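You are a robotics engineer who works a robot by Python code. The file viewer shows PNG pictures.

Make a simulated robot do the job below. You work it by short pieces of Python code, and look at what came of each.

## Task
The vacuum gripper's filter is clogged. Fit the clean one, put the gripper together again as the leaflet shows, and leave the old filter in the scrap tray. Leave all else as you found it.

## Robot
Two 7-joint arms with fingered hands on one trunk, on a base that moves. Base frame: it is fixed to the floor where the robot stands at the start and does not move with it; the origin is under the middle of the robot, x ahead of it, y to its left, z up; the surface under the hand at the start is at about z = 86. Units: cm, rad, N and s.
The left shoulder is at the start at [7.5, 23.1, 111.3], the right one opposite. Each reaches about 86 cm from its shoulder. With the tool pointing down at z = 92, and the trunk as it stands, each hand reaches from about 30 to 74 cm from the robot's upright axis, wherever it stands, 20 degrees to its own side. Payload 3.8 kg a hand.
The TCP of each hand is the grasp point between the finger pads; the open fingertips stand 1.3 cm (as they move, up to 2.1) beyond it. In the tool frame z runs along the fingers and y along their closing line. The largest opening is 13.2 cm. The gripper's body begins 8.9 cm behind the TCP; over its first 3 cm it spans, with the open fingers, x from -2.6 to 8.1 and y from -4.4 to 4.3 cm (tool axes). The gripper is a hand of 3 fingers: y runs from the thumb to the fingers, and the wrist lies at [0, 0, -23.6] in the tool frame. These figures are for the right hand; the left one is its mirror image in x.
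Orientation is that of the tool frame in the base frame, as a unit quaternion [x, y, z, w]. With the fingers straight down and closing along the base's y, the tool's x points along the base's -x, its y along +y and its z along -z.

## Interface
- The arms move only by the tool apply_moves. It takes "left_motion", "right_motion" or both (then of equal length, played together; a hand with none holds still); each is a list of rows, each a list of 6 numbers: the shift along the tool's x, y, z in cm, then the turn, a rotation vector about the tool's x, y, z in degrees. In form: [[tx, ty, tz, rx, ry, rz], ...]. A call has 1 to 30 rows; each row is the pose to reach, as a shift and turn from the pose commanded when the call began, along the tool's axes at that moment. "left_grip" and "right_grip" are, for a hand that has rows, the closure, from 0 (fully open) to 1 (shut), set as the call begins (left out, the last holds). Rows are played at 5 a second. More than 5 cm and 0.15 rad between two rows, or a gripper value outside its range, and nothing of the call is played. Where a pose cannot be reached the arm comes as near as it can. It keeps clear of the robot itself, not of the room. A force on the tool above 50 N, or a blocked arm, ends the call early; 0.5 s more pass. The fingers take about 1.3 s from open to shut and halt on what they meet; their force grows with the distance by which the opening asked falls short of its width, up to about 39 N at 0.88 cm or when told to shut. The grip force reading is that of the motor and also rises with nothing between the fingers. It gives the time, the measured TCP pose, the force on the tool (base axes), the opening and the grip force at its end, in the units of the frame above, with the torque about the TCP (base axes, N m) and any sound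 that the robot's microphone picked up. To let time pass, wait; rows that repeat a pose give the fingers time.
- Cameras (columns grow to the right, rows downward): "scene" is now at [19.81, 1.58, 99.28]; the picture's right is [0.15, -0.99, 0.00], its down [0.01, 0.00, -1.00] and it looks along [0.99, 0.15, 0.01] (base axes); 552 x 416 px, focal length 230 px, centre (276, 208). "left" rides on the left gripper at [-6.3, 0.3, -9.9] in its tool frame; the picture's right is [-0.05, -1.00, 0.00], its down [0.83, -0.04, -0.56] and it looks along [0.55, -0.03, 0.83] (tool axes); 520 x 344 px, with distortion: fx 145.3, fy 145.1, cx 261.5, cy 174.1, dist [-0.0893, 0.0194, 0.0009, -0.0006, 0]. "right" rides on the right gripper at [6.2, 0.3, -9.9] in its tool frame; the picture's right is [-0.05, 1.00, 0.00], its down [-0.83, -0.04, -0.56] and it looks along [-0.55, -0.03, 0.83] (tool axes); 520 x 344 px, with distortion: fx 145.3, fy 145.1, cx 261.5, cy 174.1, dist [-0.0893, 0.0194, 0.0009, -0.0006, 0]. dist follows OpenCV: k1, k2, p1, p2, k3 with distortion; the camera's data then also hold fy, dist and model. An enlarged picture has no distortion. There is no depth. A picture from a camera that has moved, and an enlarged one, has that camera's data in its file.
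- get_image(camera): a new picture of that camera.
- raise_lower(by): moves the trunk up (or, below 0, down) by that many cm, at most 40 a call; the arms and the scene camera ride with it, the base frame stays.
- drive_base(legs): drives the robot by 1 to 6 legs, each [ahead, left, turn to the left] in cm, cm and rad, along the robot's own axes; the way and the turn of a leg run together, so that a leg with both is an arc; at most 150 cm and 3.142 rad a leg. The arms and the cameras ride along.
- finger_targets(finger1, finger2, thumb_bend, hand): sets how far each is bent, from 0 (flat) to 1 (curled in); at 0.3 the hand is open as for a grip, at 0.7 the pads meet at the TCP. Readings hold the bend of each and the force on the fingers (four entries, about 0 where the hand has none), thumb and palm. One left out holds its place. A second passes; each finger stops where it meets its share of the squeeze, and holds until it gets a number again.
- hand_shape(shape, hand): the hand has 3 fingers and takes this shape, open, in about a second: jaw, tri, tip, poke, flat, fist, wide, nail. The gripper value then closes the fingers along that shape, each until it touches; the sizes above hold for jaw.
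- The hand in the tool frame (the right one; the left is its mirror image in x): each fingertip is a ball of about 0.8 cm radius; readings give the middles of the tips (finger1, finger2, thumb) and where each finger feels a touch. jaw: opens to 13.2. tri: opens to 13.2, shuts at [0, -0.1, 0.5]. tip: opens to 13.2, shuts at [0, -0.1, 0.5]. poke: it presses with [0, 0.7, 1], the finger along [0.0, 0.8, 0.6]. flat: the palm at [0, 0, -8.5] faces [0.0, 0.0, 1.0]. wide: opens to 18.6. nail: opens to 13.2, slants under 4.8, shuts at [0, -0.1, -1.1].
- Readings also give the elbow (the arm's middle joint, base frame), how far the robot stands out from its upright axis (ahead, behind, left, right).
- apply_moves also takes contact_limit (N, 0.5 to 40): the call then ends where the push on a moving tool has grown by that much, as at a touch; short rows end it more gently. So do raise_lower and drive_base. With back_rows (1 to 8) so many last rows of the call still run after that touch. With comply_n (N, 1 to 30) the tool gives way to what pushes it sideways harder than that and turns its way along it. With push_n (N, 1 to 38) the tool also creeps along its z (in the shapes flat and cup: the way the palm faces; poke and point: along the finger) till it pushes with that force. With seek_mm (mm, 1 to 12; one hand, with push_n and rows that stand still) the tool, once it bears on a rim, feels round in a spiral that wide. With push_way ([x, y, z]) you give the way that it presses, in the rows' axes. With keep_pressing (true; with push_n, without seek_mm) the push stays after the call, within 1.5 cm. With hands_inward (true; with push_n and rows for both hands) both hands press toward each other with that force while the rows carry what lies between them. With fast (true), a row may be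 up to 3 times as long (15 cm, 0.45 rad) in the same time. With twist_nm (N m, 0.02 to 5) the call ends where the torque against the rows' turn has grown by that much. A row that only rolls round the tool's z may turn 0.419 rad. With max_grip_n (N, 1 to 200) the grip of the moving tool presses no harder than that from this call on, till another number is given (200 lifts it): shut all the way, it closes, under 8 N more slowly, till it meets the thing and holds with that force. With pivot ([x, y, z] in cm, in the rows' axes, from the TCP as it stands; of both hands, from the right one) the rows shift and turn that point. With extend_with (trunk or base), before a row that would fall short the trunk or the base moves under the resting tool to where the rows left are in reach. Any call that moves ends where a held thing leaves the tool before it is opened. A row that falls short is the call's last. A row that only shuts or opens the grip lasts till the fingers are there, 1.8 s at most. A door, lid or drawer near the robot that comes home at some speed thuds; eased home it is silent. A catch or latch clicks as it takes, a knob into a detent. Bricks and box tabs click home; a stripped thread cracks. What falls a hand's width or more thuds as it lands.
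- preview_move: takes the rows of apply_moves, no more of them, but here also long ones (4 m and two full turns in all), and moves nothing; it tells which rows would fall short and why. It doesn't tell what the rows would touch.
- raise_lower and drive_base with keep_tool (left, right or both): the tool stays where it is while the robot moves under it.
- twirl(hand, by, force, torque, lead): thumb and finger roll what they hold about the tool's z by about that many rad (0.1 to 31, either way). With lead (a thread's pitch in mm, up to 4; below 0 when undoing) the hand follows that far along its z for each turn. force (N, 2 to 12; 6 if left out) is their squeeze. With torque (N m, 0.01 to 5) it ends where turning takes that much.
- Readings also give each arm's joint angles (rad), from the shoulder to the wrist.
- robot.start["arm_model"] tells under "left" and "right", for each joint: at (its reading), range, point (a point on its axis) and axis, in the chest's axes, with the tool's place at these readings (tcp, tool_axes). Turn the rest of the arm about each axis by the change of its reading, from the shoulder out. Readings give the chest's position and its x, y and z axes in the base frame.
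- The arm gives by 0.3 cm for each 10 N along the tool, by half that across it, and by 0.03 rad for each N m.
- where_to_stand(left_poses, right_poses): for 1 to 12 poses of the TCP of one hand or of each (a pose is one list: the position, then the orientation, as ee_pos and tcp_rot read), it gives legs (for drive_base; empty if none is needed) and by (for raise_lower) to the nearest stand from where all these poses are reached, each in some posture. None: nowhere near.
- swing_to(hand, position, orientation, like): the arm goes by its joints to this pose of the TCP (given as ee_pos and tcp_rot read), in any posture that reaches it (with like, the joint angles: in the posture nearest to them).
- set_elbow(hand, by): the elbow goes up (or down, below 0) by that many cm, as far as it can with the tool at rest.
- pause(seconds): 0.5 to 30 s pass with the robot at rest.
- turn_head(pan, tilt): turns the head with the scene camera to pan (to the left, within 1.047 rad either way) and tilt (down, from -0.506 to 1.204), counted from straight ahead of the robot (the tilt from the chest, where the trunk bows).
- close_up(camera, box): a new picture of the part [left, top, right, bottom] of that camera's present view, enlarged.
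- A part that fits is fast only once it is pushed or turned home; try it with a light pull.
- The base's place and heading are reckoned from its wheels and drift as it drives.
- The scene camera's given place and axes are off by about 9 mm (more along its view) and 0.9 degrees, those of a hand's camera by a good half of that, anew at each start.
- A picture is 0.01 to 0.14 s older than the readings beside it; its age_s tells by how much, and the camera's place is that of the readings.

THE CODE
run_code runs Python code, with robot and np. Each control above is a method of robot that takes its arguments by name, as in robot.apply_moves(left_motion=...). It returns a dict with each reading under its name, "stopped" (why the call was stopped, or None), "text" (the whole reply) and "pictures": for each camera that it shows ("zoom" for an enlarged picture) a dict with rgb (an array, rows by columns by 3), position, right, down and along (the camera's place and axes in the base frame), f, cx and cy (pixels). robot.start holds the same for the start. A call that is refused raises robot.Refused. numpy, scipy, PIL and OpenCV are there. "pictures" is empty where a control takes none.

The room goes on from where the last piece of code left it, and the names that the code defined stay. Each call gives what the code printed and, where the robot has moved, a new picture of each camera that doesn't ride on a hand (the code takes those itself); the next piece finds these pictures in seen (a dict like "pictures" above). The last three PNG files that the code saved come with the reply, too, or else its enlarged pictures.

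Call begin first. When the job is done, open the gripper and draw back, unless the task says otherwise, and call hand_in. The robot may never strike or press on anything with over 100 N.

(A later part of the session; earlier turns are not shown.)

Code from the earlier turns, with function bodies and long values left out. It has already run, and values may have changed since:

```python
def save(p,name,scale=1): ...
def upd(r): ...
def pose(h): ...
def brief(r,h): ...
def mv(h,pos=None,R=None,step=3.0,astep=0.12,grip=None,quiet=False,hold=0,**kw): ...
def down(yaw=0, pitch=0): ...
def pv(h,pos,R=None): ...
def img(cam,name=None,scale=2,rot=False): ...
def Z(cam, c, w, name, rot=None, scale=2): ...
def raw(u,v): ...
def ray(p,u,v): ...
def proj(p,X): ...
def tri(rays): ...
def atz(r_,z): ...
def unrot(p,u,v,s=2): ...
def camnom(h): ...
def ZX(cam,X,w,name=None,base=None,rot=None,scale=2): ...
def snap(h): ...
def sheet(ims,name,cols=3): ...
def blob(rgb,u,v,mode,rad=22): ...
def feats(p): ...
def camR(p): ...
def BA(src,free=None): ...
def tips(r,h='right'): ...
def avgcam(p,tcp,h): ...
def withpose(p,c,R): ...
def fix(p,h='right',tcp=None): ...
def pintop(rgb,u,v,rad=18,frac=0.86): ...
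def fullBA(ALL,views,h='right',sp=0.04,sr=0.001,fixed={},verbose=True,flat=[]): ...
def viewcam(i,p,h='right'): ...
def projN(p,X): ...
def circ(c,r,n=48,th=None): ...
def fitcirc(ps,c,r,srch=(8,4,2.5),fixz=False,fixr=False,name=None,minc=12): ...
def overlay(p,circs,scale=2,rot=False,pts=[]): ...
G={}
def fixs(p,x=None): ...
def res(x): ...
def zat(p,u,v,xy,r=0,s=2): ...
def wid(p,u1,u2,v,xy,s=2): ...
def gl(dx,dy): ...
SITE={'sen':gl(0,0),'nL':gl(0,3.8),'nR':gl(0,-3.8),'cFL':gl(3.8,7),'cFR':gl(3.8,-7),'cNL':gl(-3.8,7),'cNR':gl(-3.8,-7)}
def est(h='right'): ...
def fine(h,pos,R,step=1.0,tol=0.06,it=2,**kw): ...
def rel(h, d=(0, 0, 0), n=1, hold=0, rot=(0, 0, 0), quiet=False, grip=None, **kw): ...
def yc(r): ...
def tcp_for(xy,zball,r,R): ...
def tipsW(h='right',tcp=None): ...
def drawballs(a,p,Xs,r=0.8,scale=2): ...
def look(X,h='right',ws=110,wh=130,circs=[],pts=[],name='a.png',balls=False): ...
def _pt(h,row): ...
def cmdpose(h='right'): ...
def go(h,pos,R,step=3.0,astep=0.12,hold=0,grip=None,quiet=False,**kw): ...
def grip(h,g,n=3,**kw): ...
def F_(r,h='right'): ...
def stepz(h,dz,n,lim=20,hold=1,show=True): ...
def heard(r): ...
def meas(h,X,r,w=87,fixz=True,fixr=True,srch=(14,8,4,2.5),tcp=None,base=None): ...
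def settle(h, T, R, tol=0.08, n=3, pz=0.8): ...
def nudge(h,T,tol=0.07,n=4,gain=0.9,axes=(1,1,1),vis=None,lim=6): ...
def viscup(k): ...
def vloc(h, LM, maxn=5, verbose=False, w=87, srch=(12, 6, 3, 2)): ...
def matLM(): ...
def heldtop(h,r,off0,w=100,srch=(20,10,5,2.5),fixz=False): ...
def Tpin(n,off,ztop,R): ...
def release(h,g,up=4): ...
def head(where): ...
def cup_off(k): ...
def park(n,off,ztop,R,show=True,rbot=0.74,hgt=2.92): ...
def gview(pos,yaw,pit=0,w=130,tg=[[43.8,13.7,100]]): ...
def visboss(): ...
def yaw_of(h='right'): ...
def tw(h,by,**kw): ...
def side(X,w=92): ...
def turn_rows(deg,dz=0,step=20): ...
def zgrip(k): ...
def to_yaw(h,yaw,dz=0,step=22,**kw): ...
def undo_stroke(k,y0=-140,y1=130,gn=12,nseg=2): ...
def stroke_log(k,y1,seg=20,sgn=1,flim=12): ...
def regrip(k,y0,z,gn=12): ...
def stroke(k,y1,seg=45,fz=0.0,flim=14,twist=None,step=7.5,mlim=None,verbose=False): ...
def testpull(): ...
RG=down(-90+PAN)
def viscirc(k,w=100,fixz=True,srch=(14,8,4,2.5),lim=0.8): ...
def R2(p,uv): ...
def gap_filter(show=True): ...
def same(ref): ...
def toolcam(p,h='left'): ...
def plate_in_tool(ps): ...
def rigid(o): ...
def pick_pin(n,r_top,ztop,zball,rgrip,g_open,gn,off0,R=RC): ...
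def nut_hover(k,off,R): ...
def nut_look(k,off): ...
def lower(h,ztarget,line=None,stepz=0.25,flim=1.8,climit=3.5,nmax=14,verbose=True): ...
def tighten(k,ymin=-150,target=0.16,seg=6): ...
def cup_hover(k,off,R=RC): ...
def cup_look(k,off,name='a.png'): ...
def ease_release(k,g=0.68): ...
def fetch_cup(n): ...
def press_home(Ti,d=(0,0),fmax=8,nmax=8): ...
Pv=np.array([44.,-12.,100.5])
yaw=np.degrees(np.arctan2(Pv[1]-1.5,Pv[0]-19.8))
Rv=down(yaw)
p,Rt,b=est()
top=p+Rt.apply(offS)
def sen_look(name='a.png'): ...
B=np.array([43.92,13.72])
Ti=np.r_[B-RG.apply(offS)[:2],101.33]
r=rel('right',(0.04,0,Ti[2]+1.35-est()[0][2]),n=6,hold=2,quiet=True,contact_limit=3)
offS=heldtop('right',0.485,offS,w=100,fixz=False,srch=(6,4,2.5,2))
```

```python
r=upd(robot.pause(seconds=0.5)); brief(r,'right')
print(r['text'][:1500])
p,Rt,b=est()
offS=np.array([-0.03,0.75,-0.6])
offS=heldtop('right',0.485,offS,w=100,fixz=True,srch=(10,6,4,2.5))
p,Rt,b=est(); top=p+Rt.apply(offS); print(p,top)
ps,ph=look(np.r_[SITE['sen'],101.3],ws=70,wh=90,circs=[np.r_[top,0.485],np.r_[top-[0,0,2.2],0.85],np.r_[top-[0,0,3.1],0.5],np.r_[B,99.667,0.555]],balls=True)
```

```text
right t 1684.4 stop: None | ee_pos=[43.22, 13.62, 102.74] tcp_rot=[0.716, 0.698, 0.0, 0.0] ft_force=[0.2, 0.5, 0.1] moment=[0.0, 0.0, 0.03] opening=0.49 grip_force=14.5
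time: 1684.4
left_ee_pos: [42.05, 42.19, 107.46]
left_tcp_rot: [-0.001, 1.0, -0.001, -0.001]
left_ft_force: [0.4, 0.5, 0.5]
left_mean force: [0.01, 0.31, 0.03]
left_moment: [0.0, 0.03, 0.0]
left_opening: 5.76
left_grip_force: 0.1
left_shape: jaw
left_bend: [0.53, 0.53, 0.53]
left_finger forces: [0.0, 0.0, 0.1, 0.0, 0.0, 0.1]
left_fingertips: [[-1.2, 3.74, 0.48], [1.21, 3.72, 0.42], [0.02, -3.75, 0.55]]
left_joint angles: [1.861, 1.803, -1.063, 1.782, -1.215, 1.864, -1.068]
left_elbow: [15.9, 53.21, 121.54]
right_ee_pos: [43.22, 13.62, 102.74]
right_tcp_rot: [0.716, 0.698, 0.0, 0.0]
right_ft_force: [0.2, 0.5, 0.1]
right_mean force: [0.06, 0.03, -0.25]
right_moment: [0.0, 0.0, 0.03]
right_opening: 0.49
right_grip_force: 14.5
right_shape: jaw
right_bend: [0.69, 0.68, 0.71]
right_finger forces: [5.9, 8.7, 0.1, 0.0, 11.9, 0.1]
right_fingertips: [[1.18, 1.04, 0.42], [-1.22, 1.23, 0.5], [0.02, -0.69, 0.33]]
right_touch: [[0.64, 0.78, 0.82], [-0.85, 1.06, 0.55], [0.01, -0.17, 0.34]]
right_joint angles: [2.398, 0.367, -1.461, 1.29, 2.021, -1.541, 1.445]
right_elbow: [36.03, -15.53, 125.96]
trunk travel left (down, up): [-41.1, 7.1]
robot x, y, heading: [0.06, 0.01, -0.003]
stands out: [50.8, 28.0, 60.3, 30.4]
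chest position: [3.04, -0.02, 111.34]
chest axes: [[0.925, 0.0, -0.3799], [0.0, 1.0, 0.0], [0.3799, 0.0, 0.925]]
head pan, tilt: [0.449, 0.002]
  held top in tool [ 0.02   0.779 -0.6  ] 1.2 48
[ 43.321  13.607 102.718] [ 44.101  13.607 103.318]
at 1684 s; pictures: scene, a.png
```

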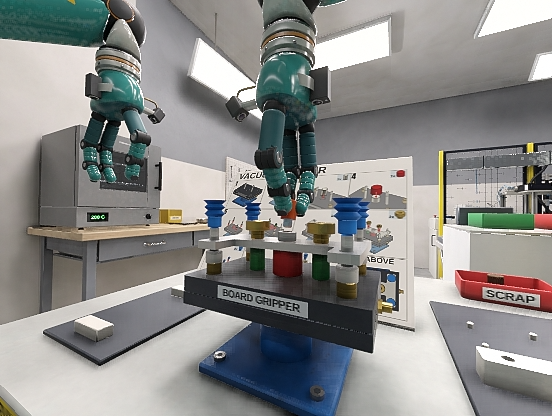

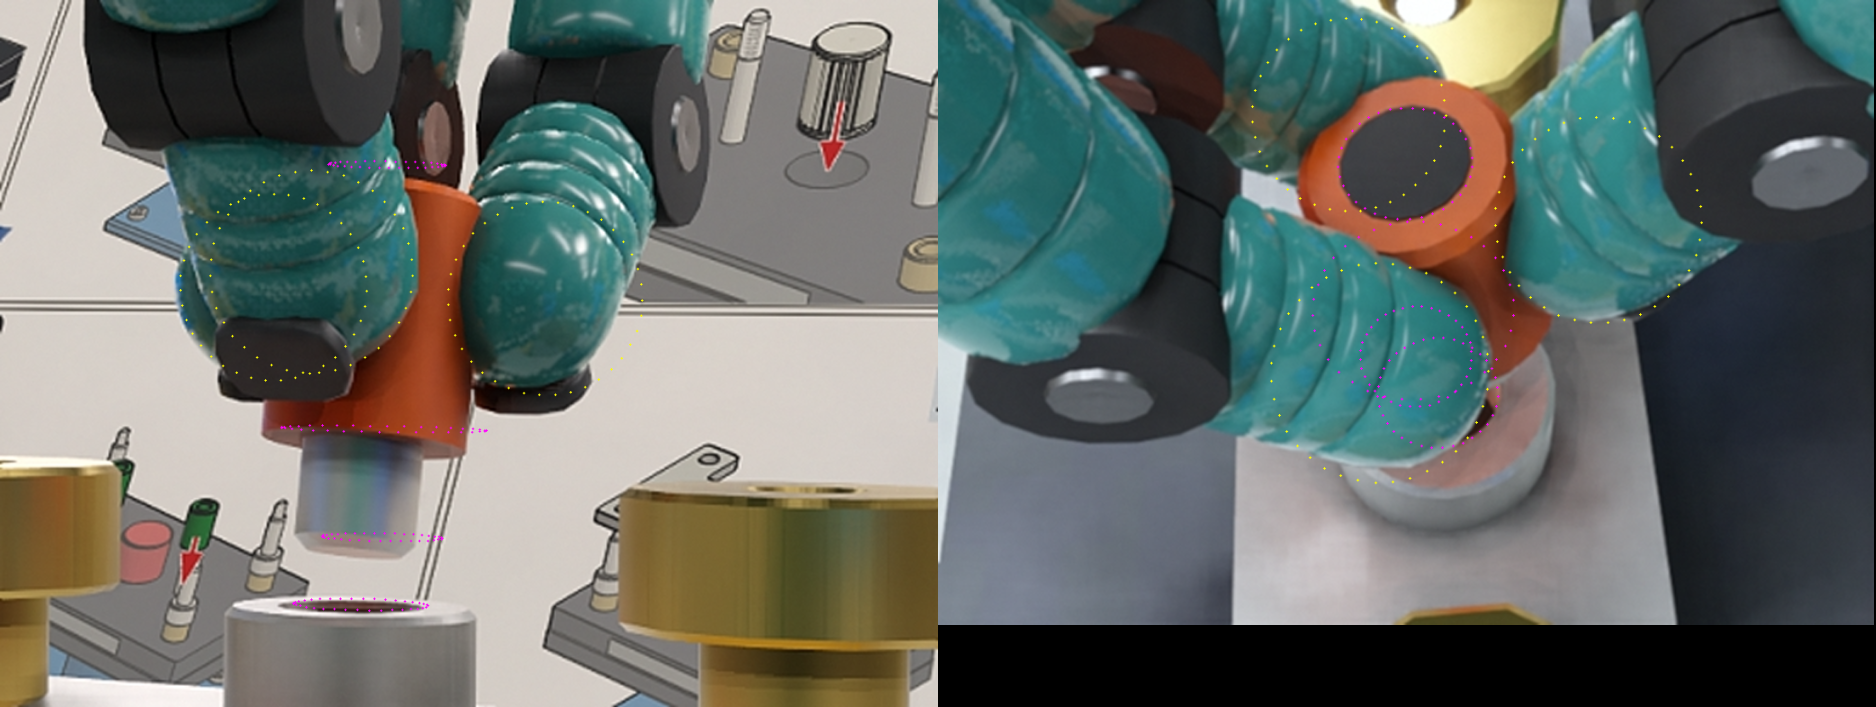

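```python
from scipy.spatial.transform import Rotation as Rot
p,Rt,b=est()
top=p+Rt.apply(offS); tip=top+np.array([-0.43,-0.08,-3.07])-[0,0,0.15]
tipT=Rt.inv().apply(tip-p); print(tip,tipT)
R2=Rot.from_rotvec(np.radians([1.0,-7,0]))*RG
pc,Rc=cmdpose('right'); print(pc-p)
tgt=np.r_[B,tip[2]+0.1]-R2.apply(tipT); print(tgt)
r=go('right',tgt+(pc-p),R2,step=0.15,astep=0.02,hold=2,quiet=True,contact_limit=3); print(r['stopped'],F_(r),r['right_opening'],r['right_fingertips'])
print(est()[0]-tgt)
def sen_look2(fit=True):
    global offS
    if fit: offS=heldtop('right',0.485,offS,w=100,fixz=True,srch=(16,10,6,4,2.5))
    p,Rt,b=est(); top=p+Rt.apply(offS); print('tcp',p,'top',top)
    return look(np.r_[SITE['sen'],101.0],ws=70,wh=90,circs=[np.r_[top,0.485],np.r_[top-[0,0,2.2],0.85],np.r_[top-[0,0,3.1],0.5],np.r_[B,99.667,0.555]])
sen_look2();
```

```text
[ 43.671  13.527 100.098] [-0.069  0.351  2.62 ]
[-0.014  0.045 -0.101]
[ 43.254  13.752 102.757]
None [ 0.23  0.14 -0.25] 0.49 [[1.18, 1.04, 0.42], [-1.22, 1.23, 0.5], [-0.09, -0.74, 0.27]]
[-0.084  0.123 -0.054]
  held top in tool [ 0.029  0.743 -0.604] 0.27 48
tcp [ 43.17   13.876 102.702] top [ 43.834  13.878 103.394]
at 1686 s; pictures: scene, a.png
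```

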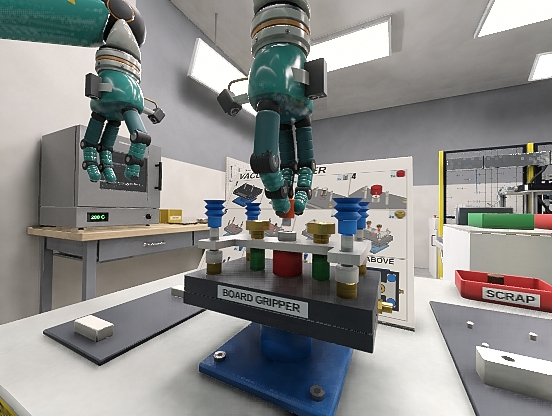

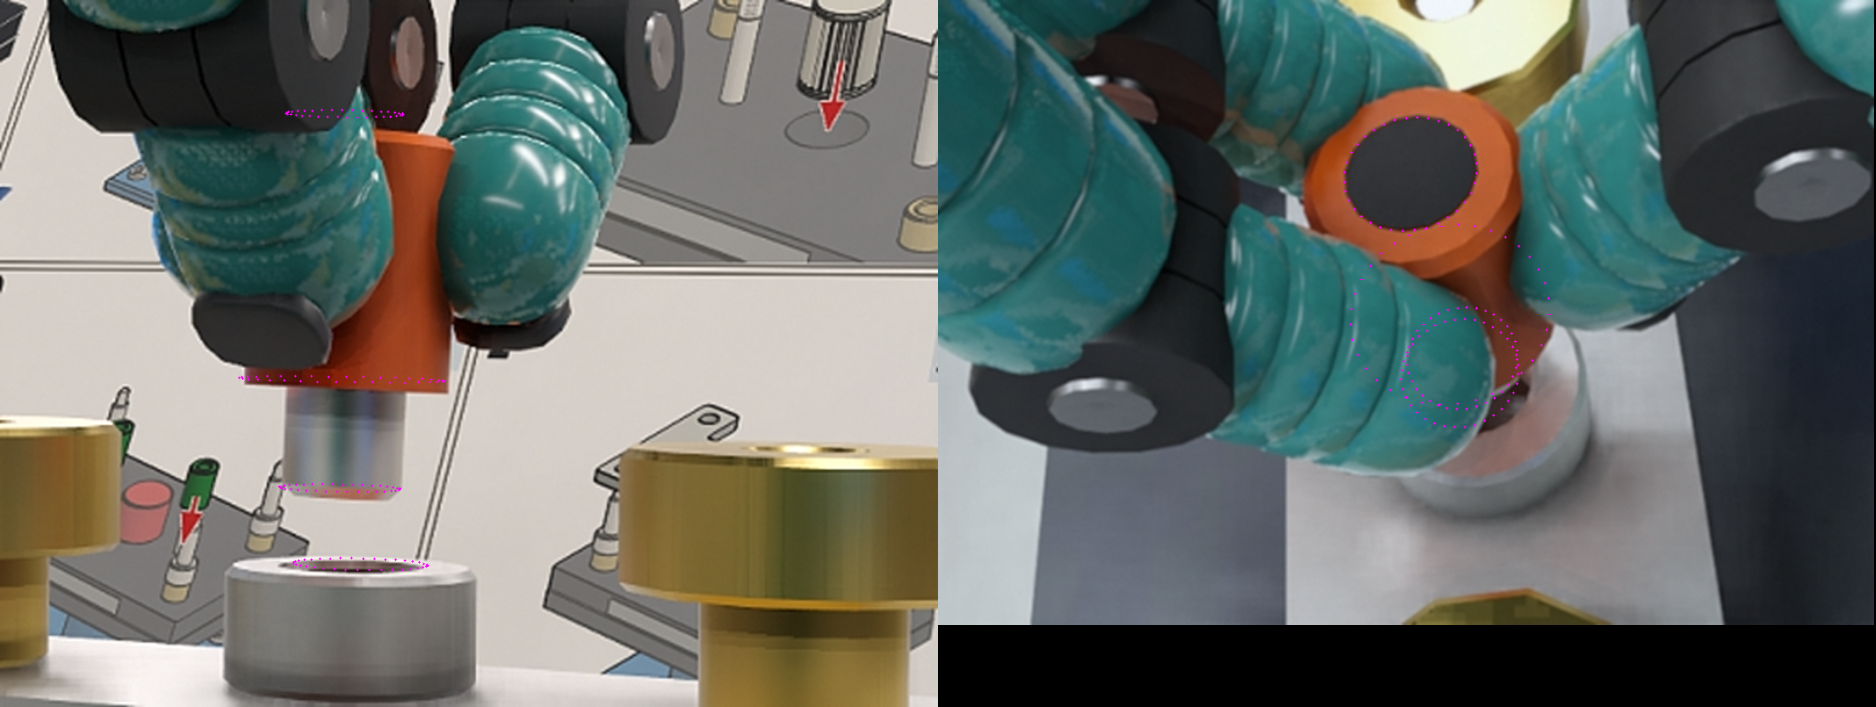

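```python
r=rel('right',(0.11,-0.01,-0.3),n=3,hold=2,quiet=True,contact_limit=2.5); print(r['stopped'],F_(r),r['right_opening'])
sen_look2();
```

```text
None [-0.4  -0.1  -0.11] 0.49
  held top in tool [ 0.029  0.743 -0.604] 0.27 48
tcp [ 43.405  13.743 102.314] top [ 44.069  13.745 103.005]
at 1688 s; pictures: scene, a.png
```

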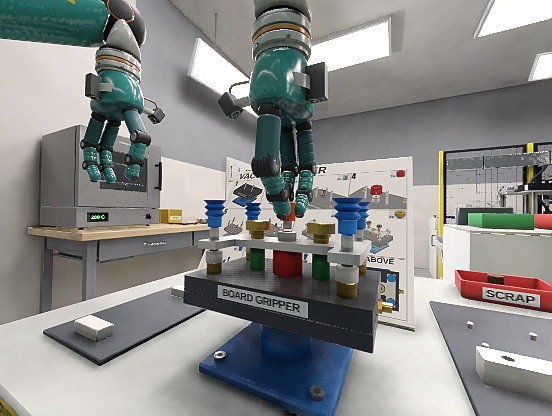

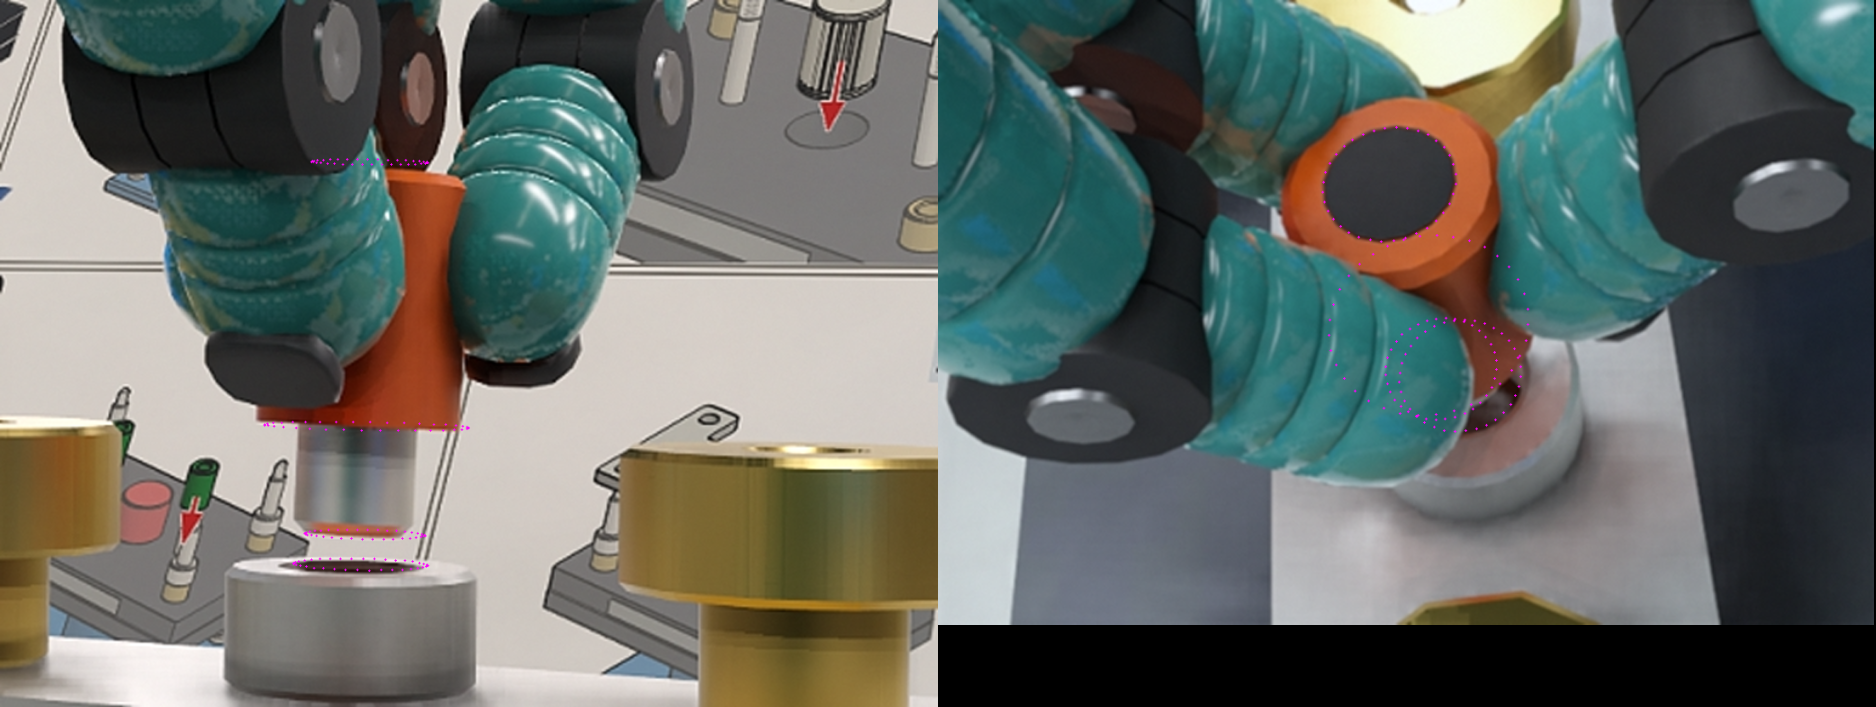

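```python
snd=[]
d=np.array([-0.04,0.0])
for i in range(8):
    r=rel('right',(d[0],d[1],-0.2),n=2,hold=2,quiet=True,contact_limit=2.5); f=F_(r); snd+=heard(r); p=est()[0]
    print(p,f,r['stopped'] is not None,r['right_opening'],heard(r))
    d=np.clip(f[:2]*0.015,-0.05,0.05)*(np.abs(f[:2])>0.9)
    if r['stopped'] or f[2]>1.6 or p[2]<101.1: break
sen_look2();
```

```text
[ 43.298  13.863 102.149] [ 0.   -0.32 -0.39] False 0.52 []
[ 43.211  13.753 101.92 ] [0.22 0.13 0.08] False 0.52 []
[ 43.482  13.792 101.876] [0.9 0.1 1. ] True 0.45 []
  held top in tool [ 0.014  0.908 -0.584] 1.04 41
tcp [ 43.482  13.792 101.876] top [ 44.31   13.776 102.567]
at 1691 s; pictures: scene, a.png
```

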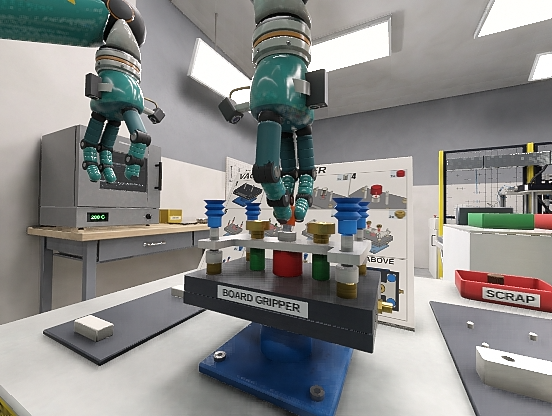

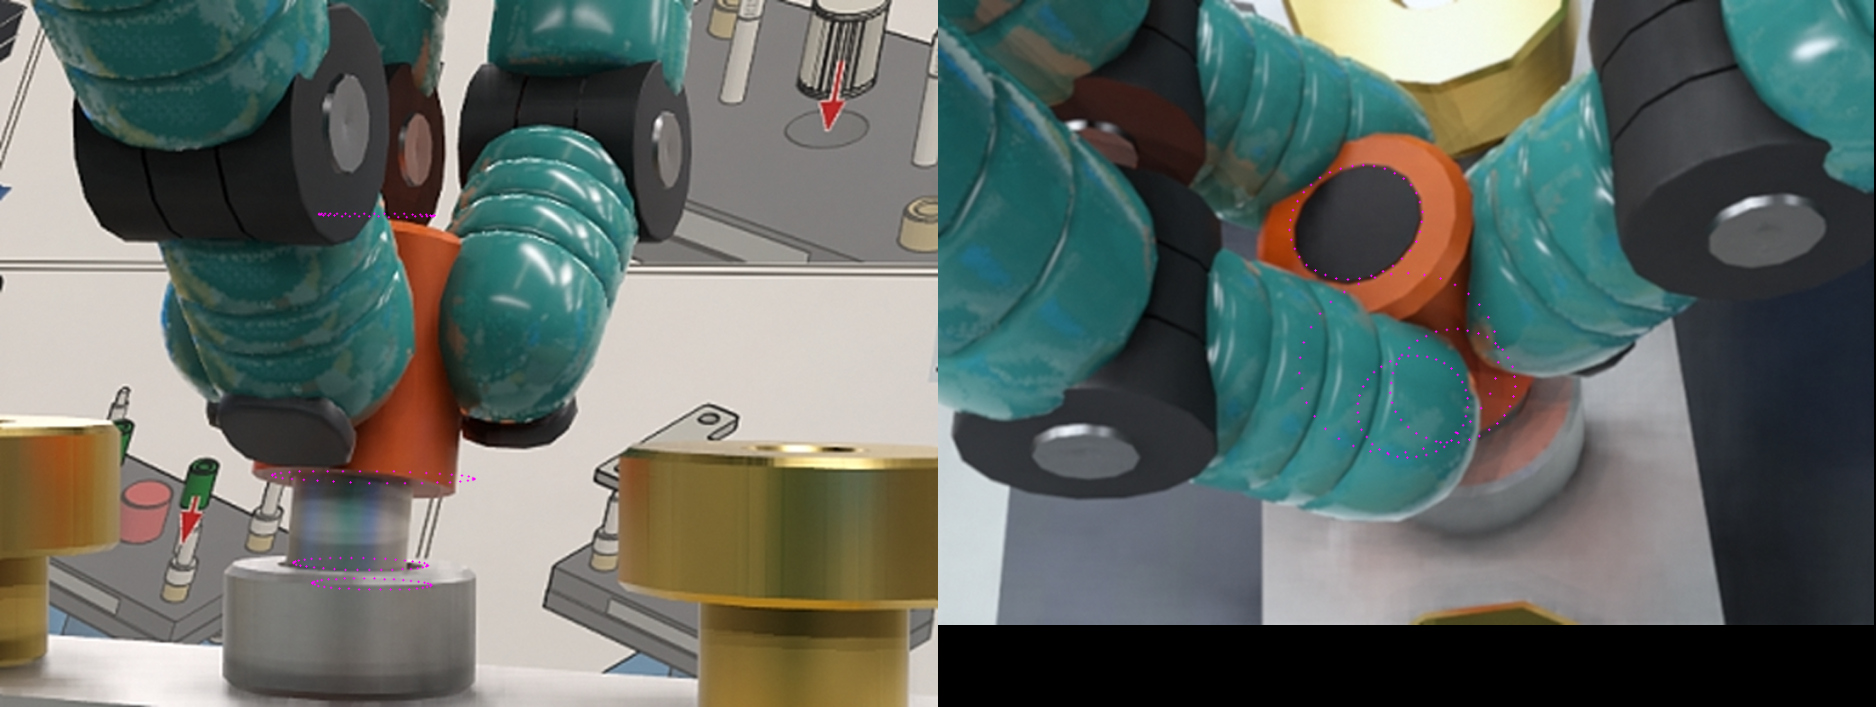

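```python
pc,Rc=cmdpose('right'); p=est()[0]; print(pc,p)
piv=np.r_[B,99.5]+(pc-p)
dR=Rot.from_rotvec(np.radians([0,-3.5,0]))
r=go('right',piv+dR.apply(pc-piv)+[-0.08,-0.02,-0.03],dR*Rc,step=0.06,astep=0.015,hold=2,quiet=True,contact_limit=3.5); print(r['stopped'],F_(r),r['right_opening'],r['right_fingertips'],heard(r))
sen_look2();
```

```text
[ 43.482  13.85  101.854] [ 43.482  13.792 101.876]
None [2.69 0.98 1.23] 0.39 [[1.16, 0.81, 0.39], [-1.21, 0.95, 0.43], [-0.08, -0.52, 0.2]] []
  held top in tool [ 0.026  0.897 -0.586] 0.83 48
tcp [ 43.222  13.736 101.873] top [ 43.994  13.727 102.616]
at 1692 s; pictures: scene, a.png
```

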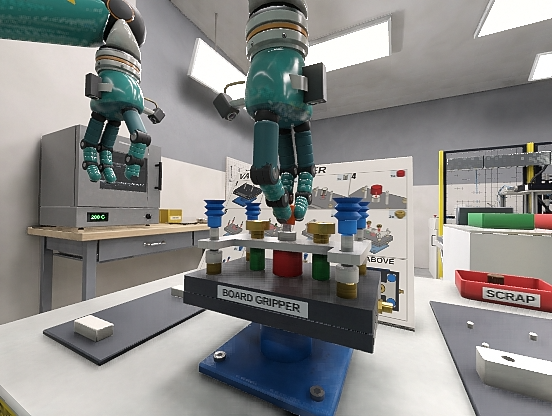

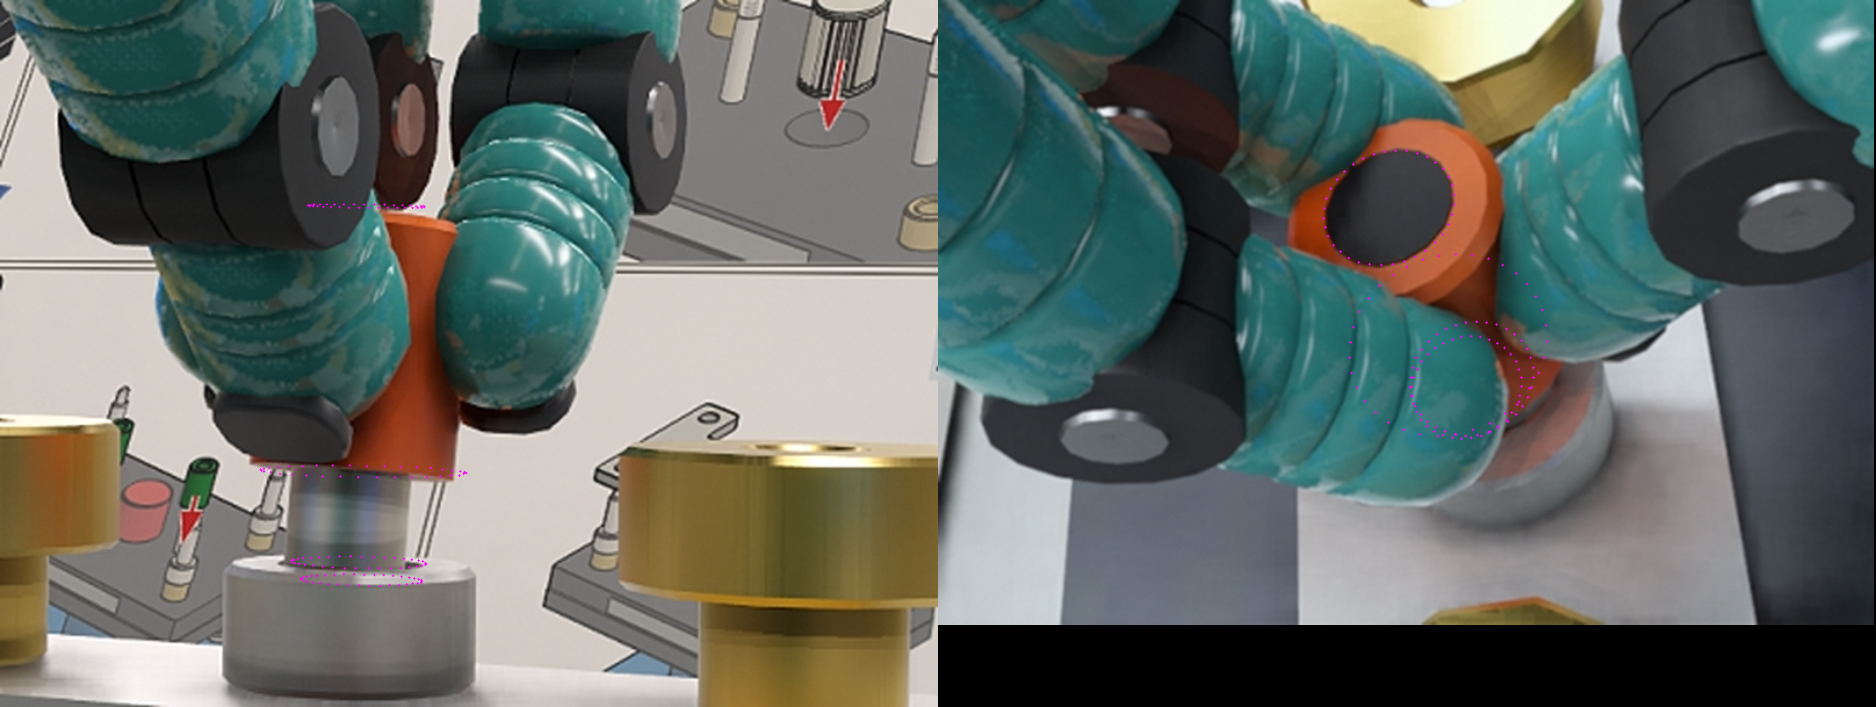

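```python
d=np.array([0.04,0.01])
for i in range(7):
    r=rel('right',(d[0],d[1],-0.12),n=2,hold=2,quiet=True,contact_limit=3.5); f=F_(r); snd+=heard(r); p=est()[0]
    print(p,f,r['stopped'] is not None,r['right_opening'],heard(r))
    d=np.clip(f[:2]*0.012,-0.04,0.04)*(np.abs(f[:2])>1.5)
    if r['stopped'] or f[2]>3 or p[2]<101.2: break
sen_look2();
```

```text
[ 43.32   13.771 101.879] [1.97 0.55 3.34] False 0.25 []
  held top in tool [ 0.043  0.942 -0.577] 1.01 47
tcp [ 43.32   13.771 101.879] top [ 44.141  13.778 102.621]
at 1694 s; pictures: scene, a.png
```

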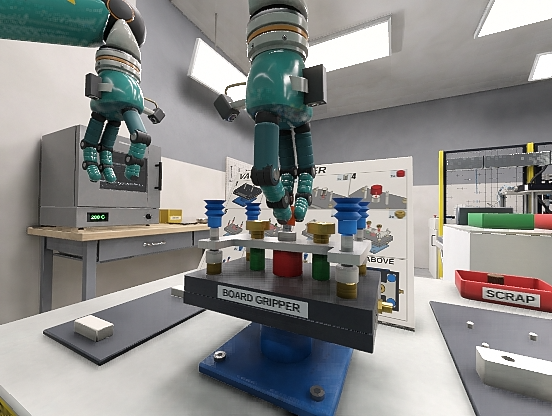

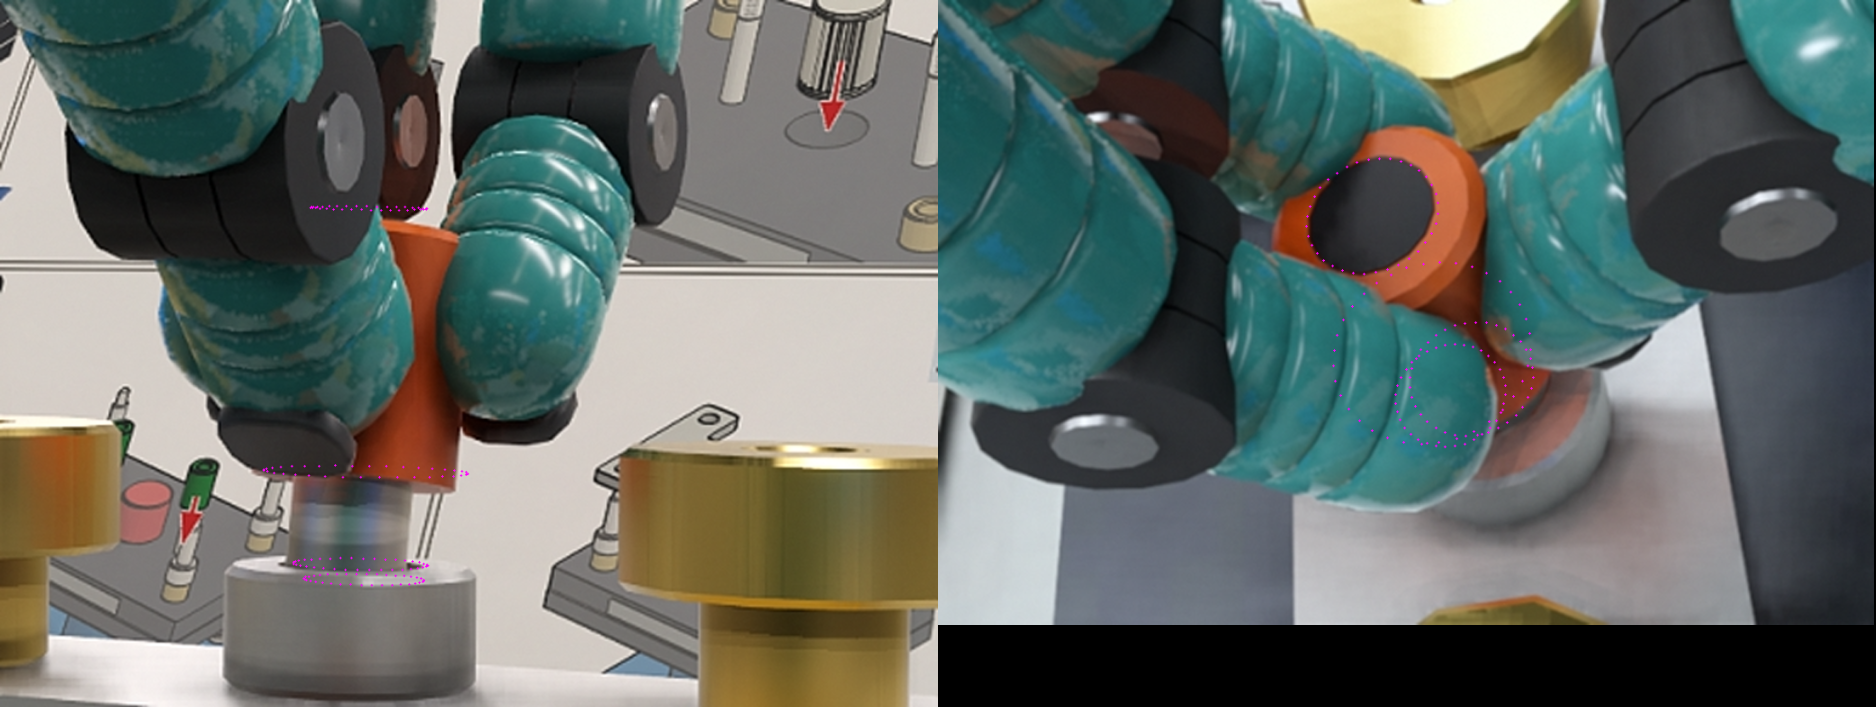

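```python
pc,Rc=cmdpose('right')
d=Rc.inv().apply([0,0,0.05])
r=upd(robot.apply_moves(right_motion=[[*d,0,0,0]]*4,max_grip_n=6))
print(r['stopped'],F_(r),r['right_opening'],r['right_grip_force'],r['right_fingertips'],r['right_finger forces'],r.get('right_touch'),heard(r))
sen_look2();
```

```text
None [1.66 1.08 2.26] 0.28 6.4 [[1.14, 1.04, 0.45], [-1.2, 1.08, 0.49], [-0.01, -0.42, 0.23]] [7.8, 7.7, 0.1, 0.0, 3.6, 0.1] [[0.69, 0.92, 1.34], [-0.72, 0.99, 1.25], [-0.07, -0.02, 0.36]] []
  held top in tool [ 0.058  1.132 -0.541] 0.86 44
tcp [ 43.271  13.757 101.831] top [ 44.286  13.774 102.572]
at 1695 s; pictures: scene, a.png
```

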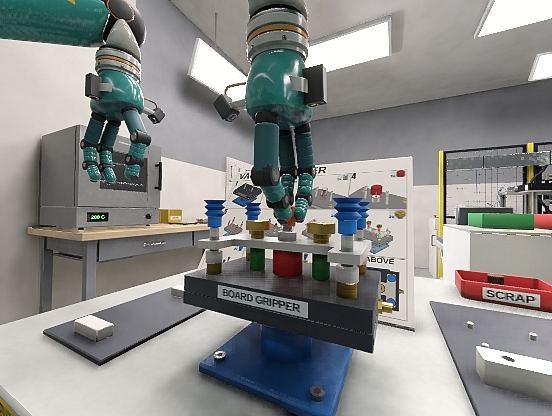

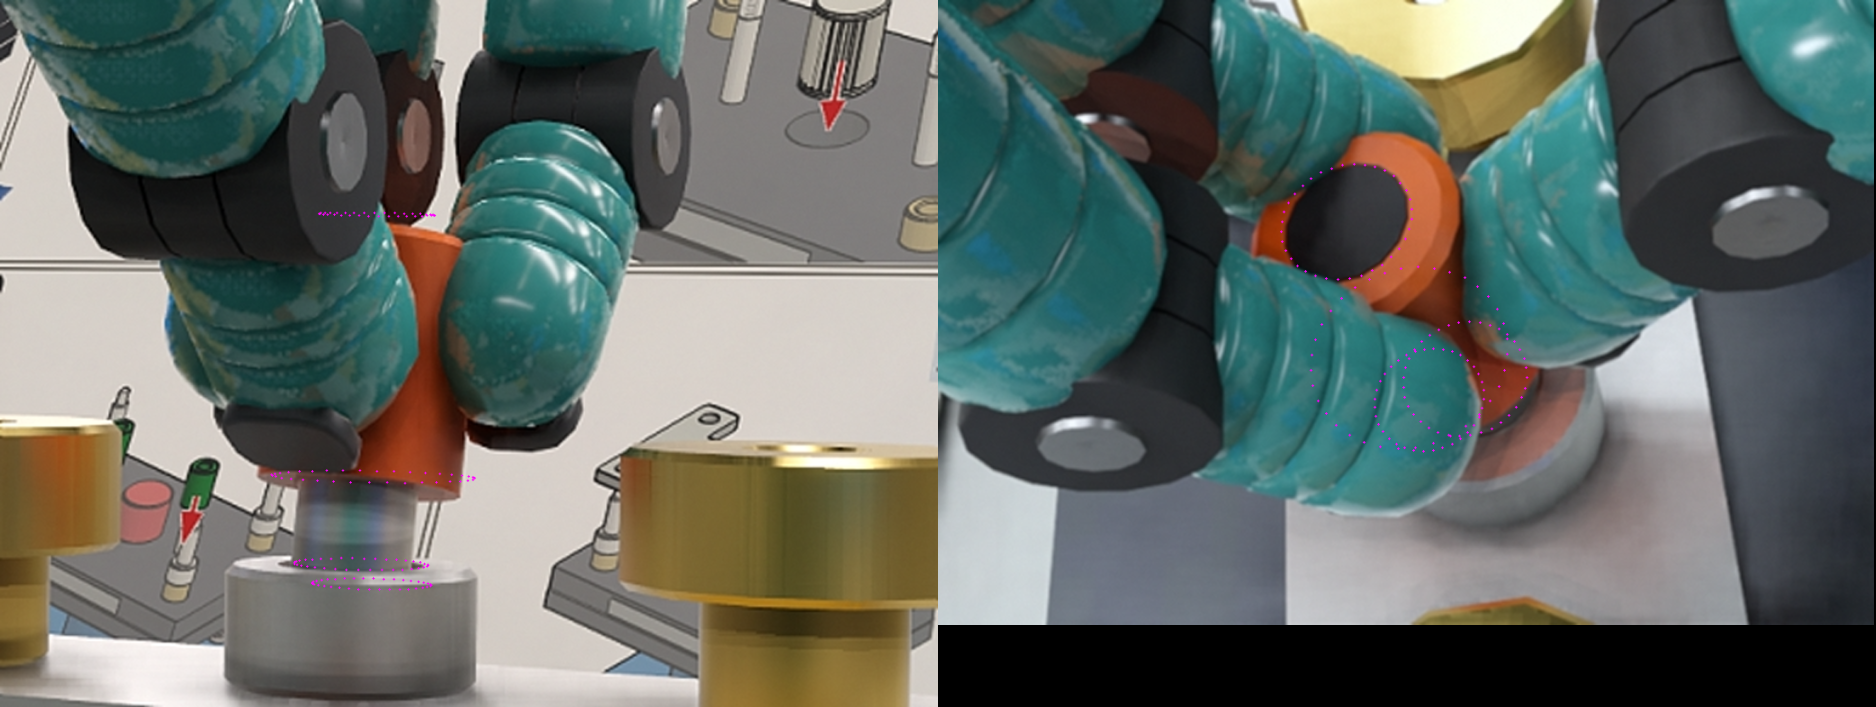

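```python
for i in range(2):
    pc,Rc=cmdpose('right'); p=est()[0]
    piv=np.r_[B,99.5]+(pc-p)
    dR=Rot.from_rotvec(np.radians([0,-3,0]))
    r=go('right',piv+dR.apply(pc-piv)+[-0.01,0,0.0],dR*Rc,step=0.06,astep=0.015,hold=2,quiet=True,contact_limit=3.5)
    print(r['stopped'],est()[0],F_(r),r['right_opening'],r['right_fingertips'],r['right_finger forces'],heard(r))
sen_look2();
```

```text
None [ 43.246  13.808 101.745] [1.45 0.42 0.96] 0.32 [[1.14, 1.04, 0.45], [-1.22, 1.22, 0.52], [-0.01, -0.42, 0.23]] [7.7, 8.0, 0.0, 0.1, 3.3, 0.1] []
None [ 43.179  13.758 101.696] [ 1.85 -0.03  1.72] 0.17 [[1.23, 1.1, 0.54], [-1.22, 1.22, 0.52], [-0.01, -0.42, 0.23]] [6.8, 6.8, 0.0, 0.0, 2.1, 0.1] []
  held top in tool [ 0.045  1.323 -0.485] 0.7 31
tcp [ 43.179  13.758 101.696] top [ 44.309  13.759 102.539]
at 1698 s; pictures: scene, a.png
```

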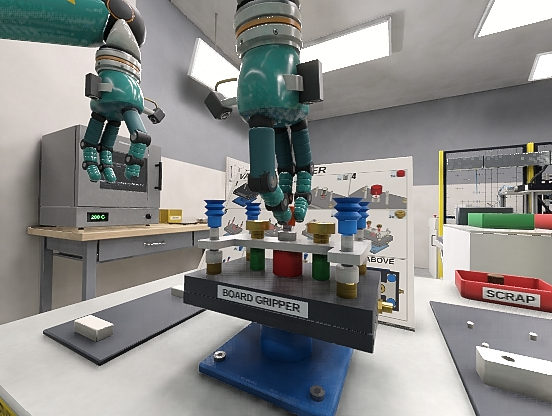

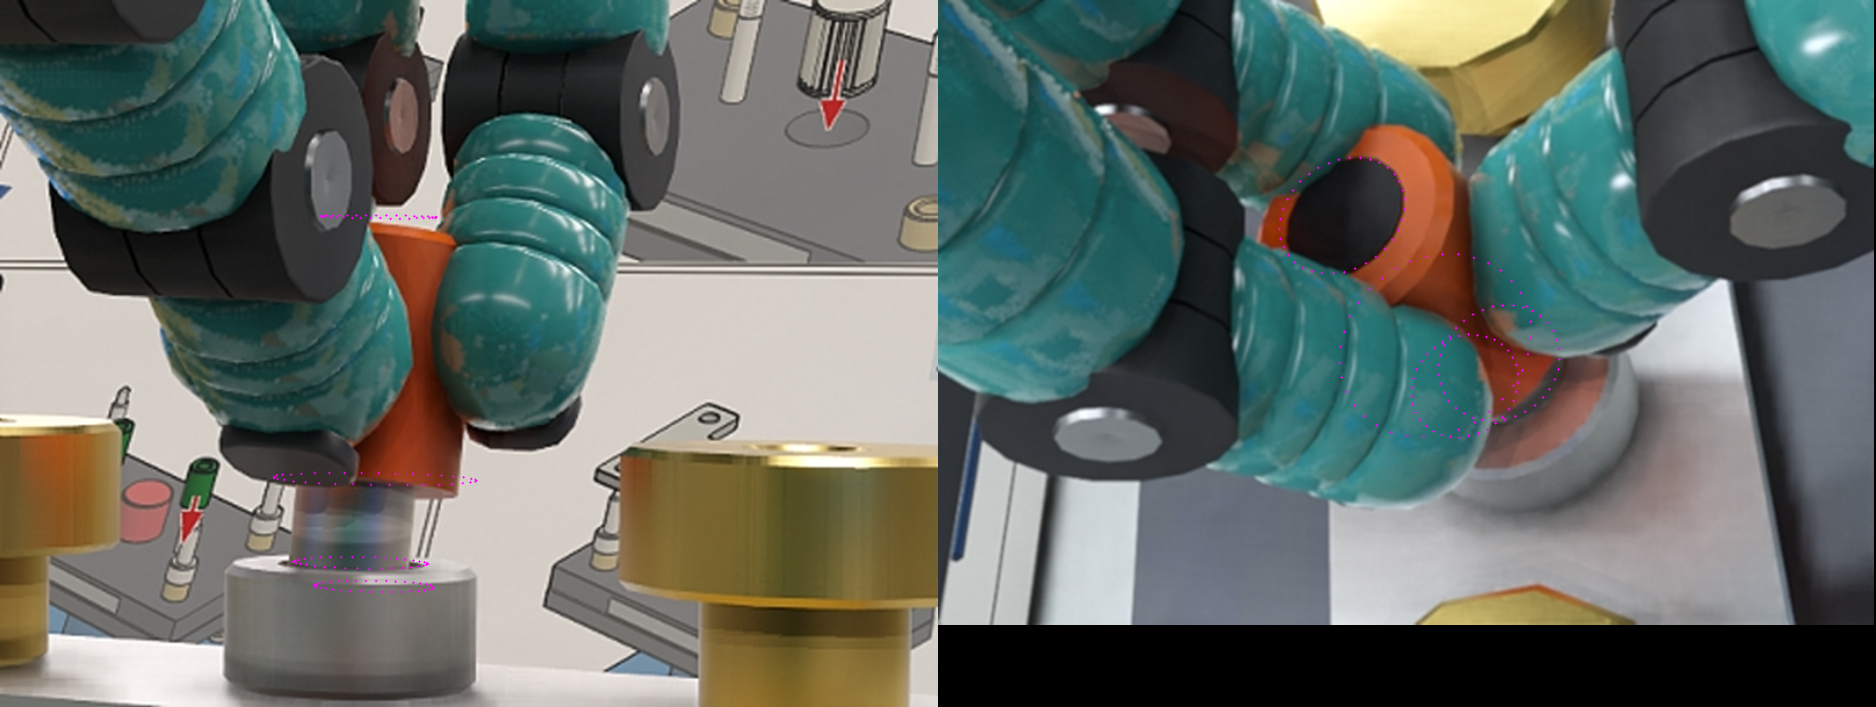

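```python
print(r['right_bend'],r.get('right_touch'))
tb=r['right_bend'][2]
r=upd(robot.finger_targets(thumb_bend=float(tb-0.025),hand='right'))
print(r['stopped'],est()[0],F_(r),r['right_opening'],r['right_bend'],r['right_fingertips'],r['right_finger forces'],r.get('right_touch'),heard(r))
offS=np.array([0.045,1.15,-0.5])
sen_look2();
```

```text
[0.68, 0.68, 0.71] [[0.73, 0.94, 1.17], [-0.72, 1.15, 1.03], [0.03, 0.07, 0.51]]
None [ 42.997  13.657 101.66 ] [1.36 0.28 0.54] 0.82 [0.68, 0.67, 0.69] [[1.19, 1.03, 0.57], [-1.18, 1.14, 0.63], [-0.02, -0.87, 0.28]] [1.6, 1.3, 0.0, 0.1, 0.2, 0.0] [[0.83, 0.93, 0.82], [-0.75, 1.14, 0.54], None] []
  held top in tool [ 0.023  1.265 -0.467] 0.75 48
tcp [ 42.997  13.657 101.66 ] top [ 44.077  13.638 102.466]
at 1699 s; pictures: scene, a.png
```

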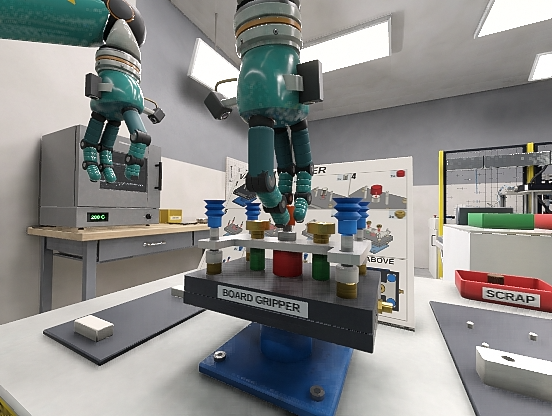

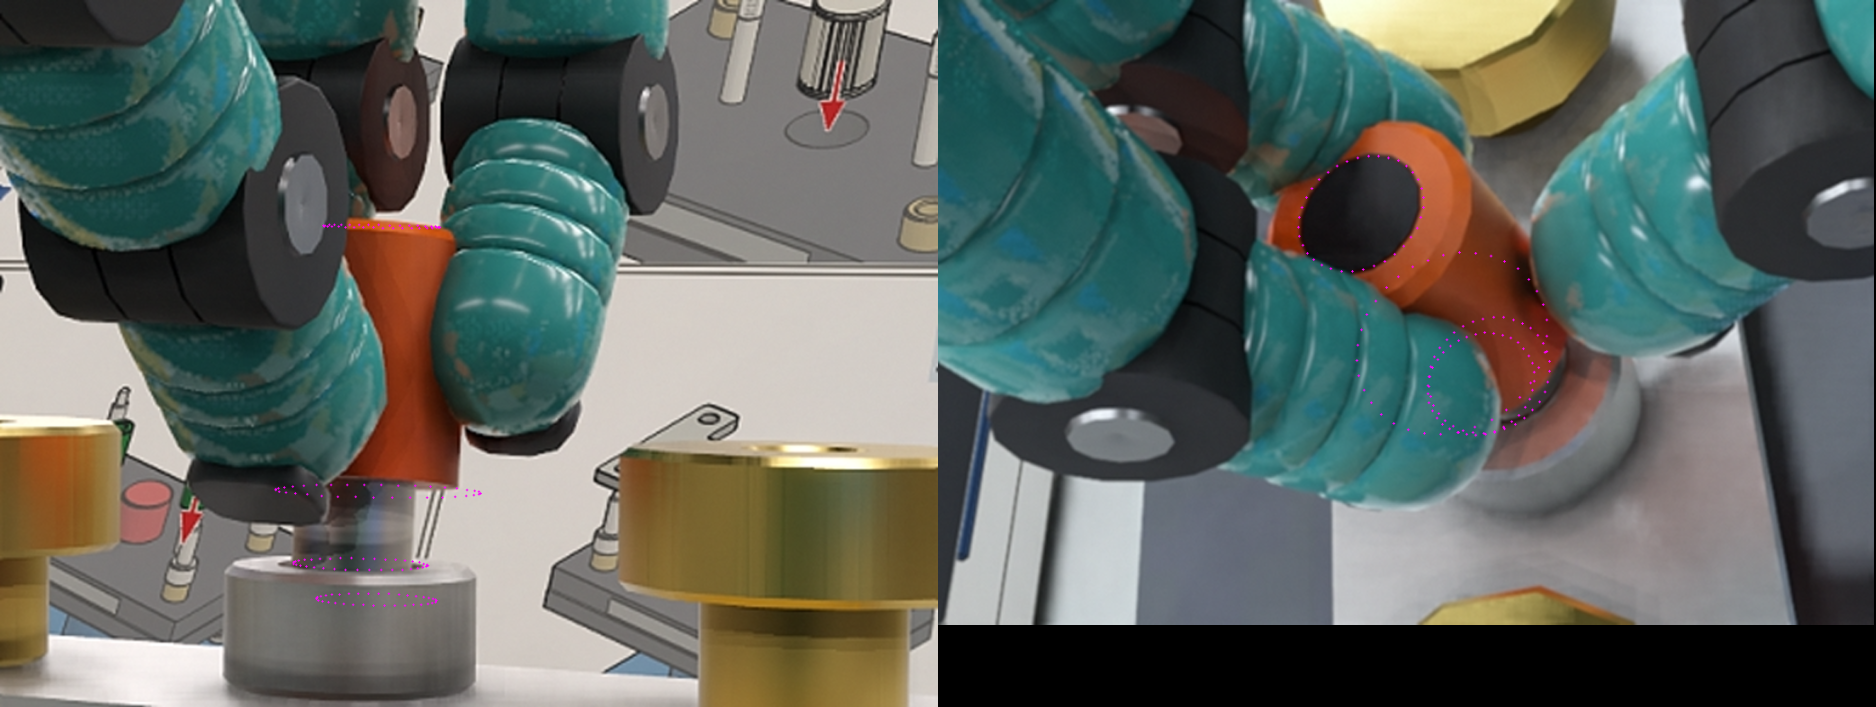

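```python
r=upd(robot.finger_targets(finger1=0.662,finger2=0.66,hand='right'))
print(r['stopped'],est()[0],F_(r),r['right_opening'],r['right_bend'],r['right_fingertips'],r['right_finger forces'],r.get('right_touch'),heard(r))
sen_look2();
```

```text
None [ 42.995  13.656 101.655] [ 0.37  0.19 -0.06] 1.04 [0.67, 0.66, 0.69] [[1.2, 1.26, 0.69], [-1.24, 1.38, 0.64], [-0.02, -0.87, 0.28]] [0.6, 0.4, 0.0, 0.0, 0.0, 0.0] [[0.74, 1.42, 1.03], [-0.67, 1.64, 0.77], None] []
  held top in tool [ 0.024  1.223 -0.479] 0.77 15
tcp [ 42.995  13.656 101.655] top [ 44.032  13.64  102.461]
at 1699 s; pictures: scene, a.png
```

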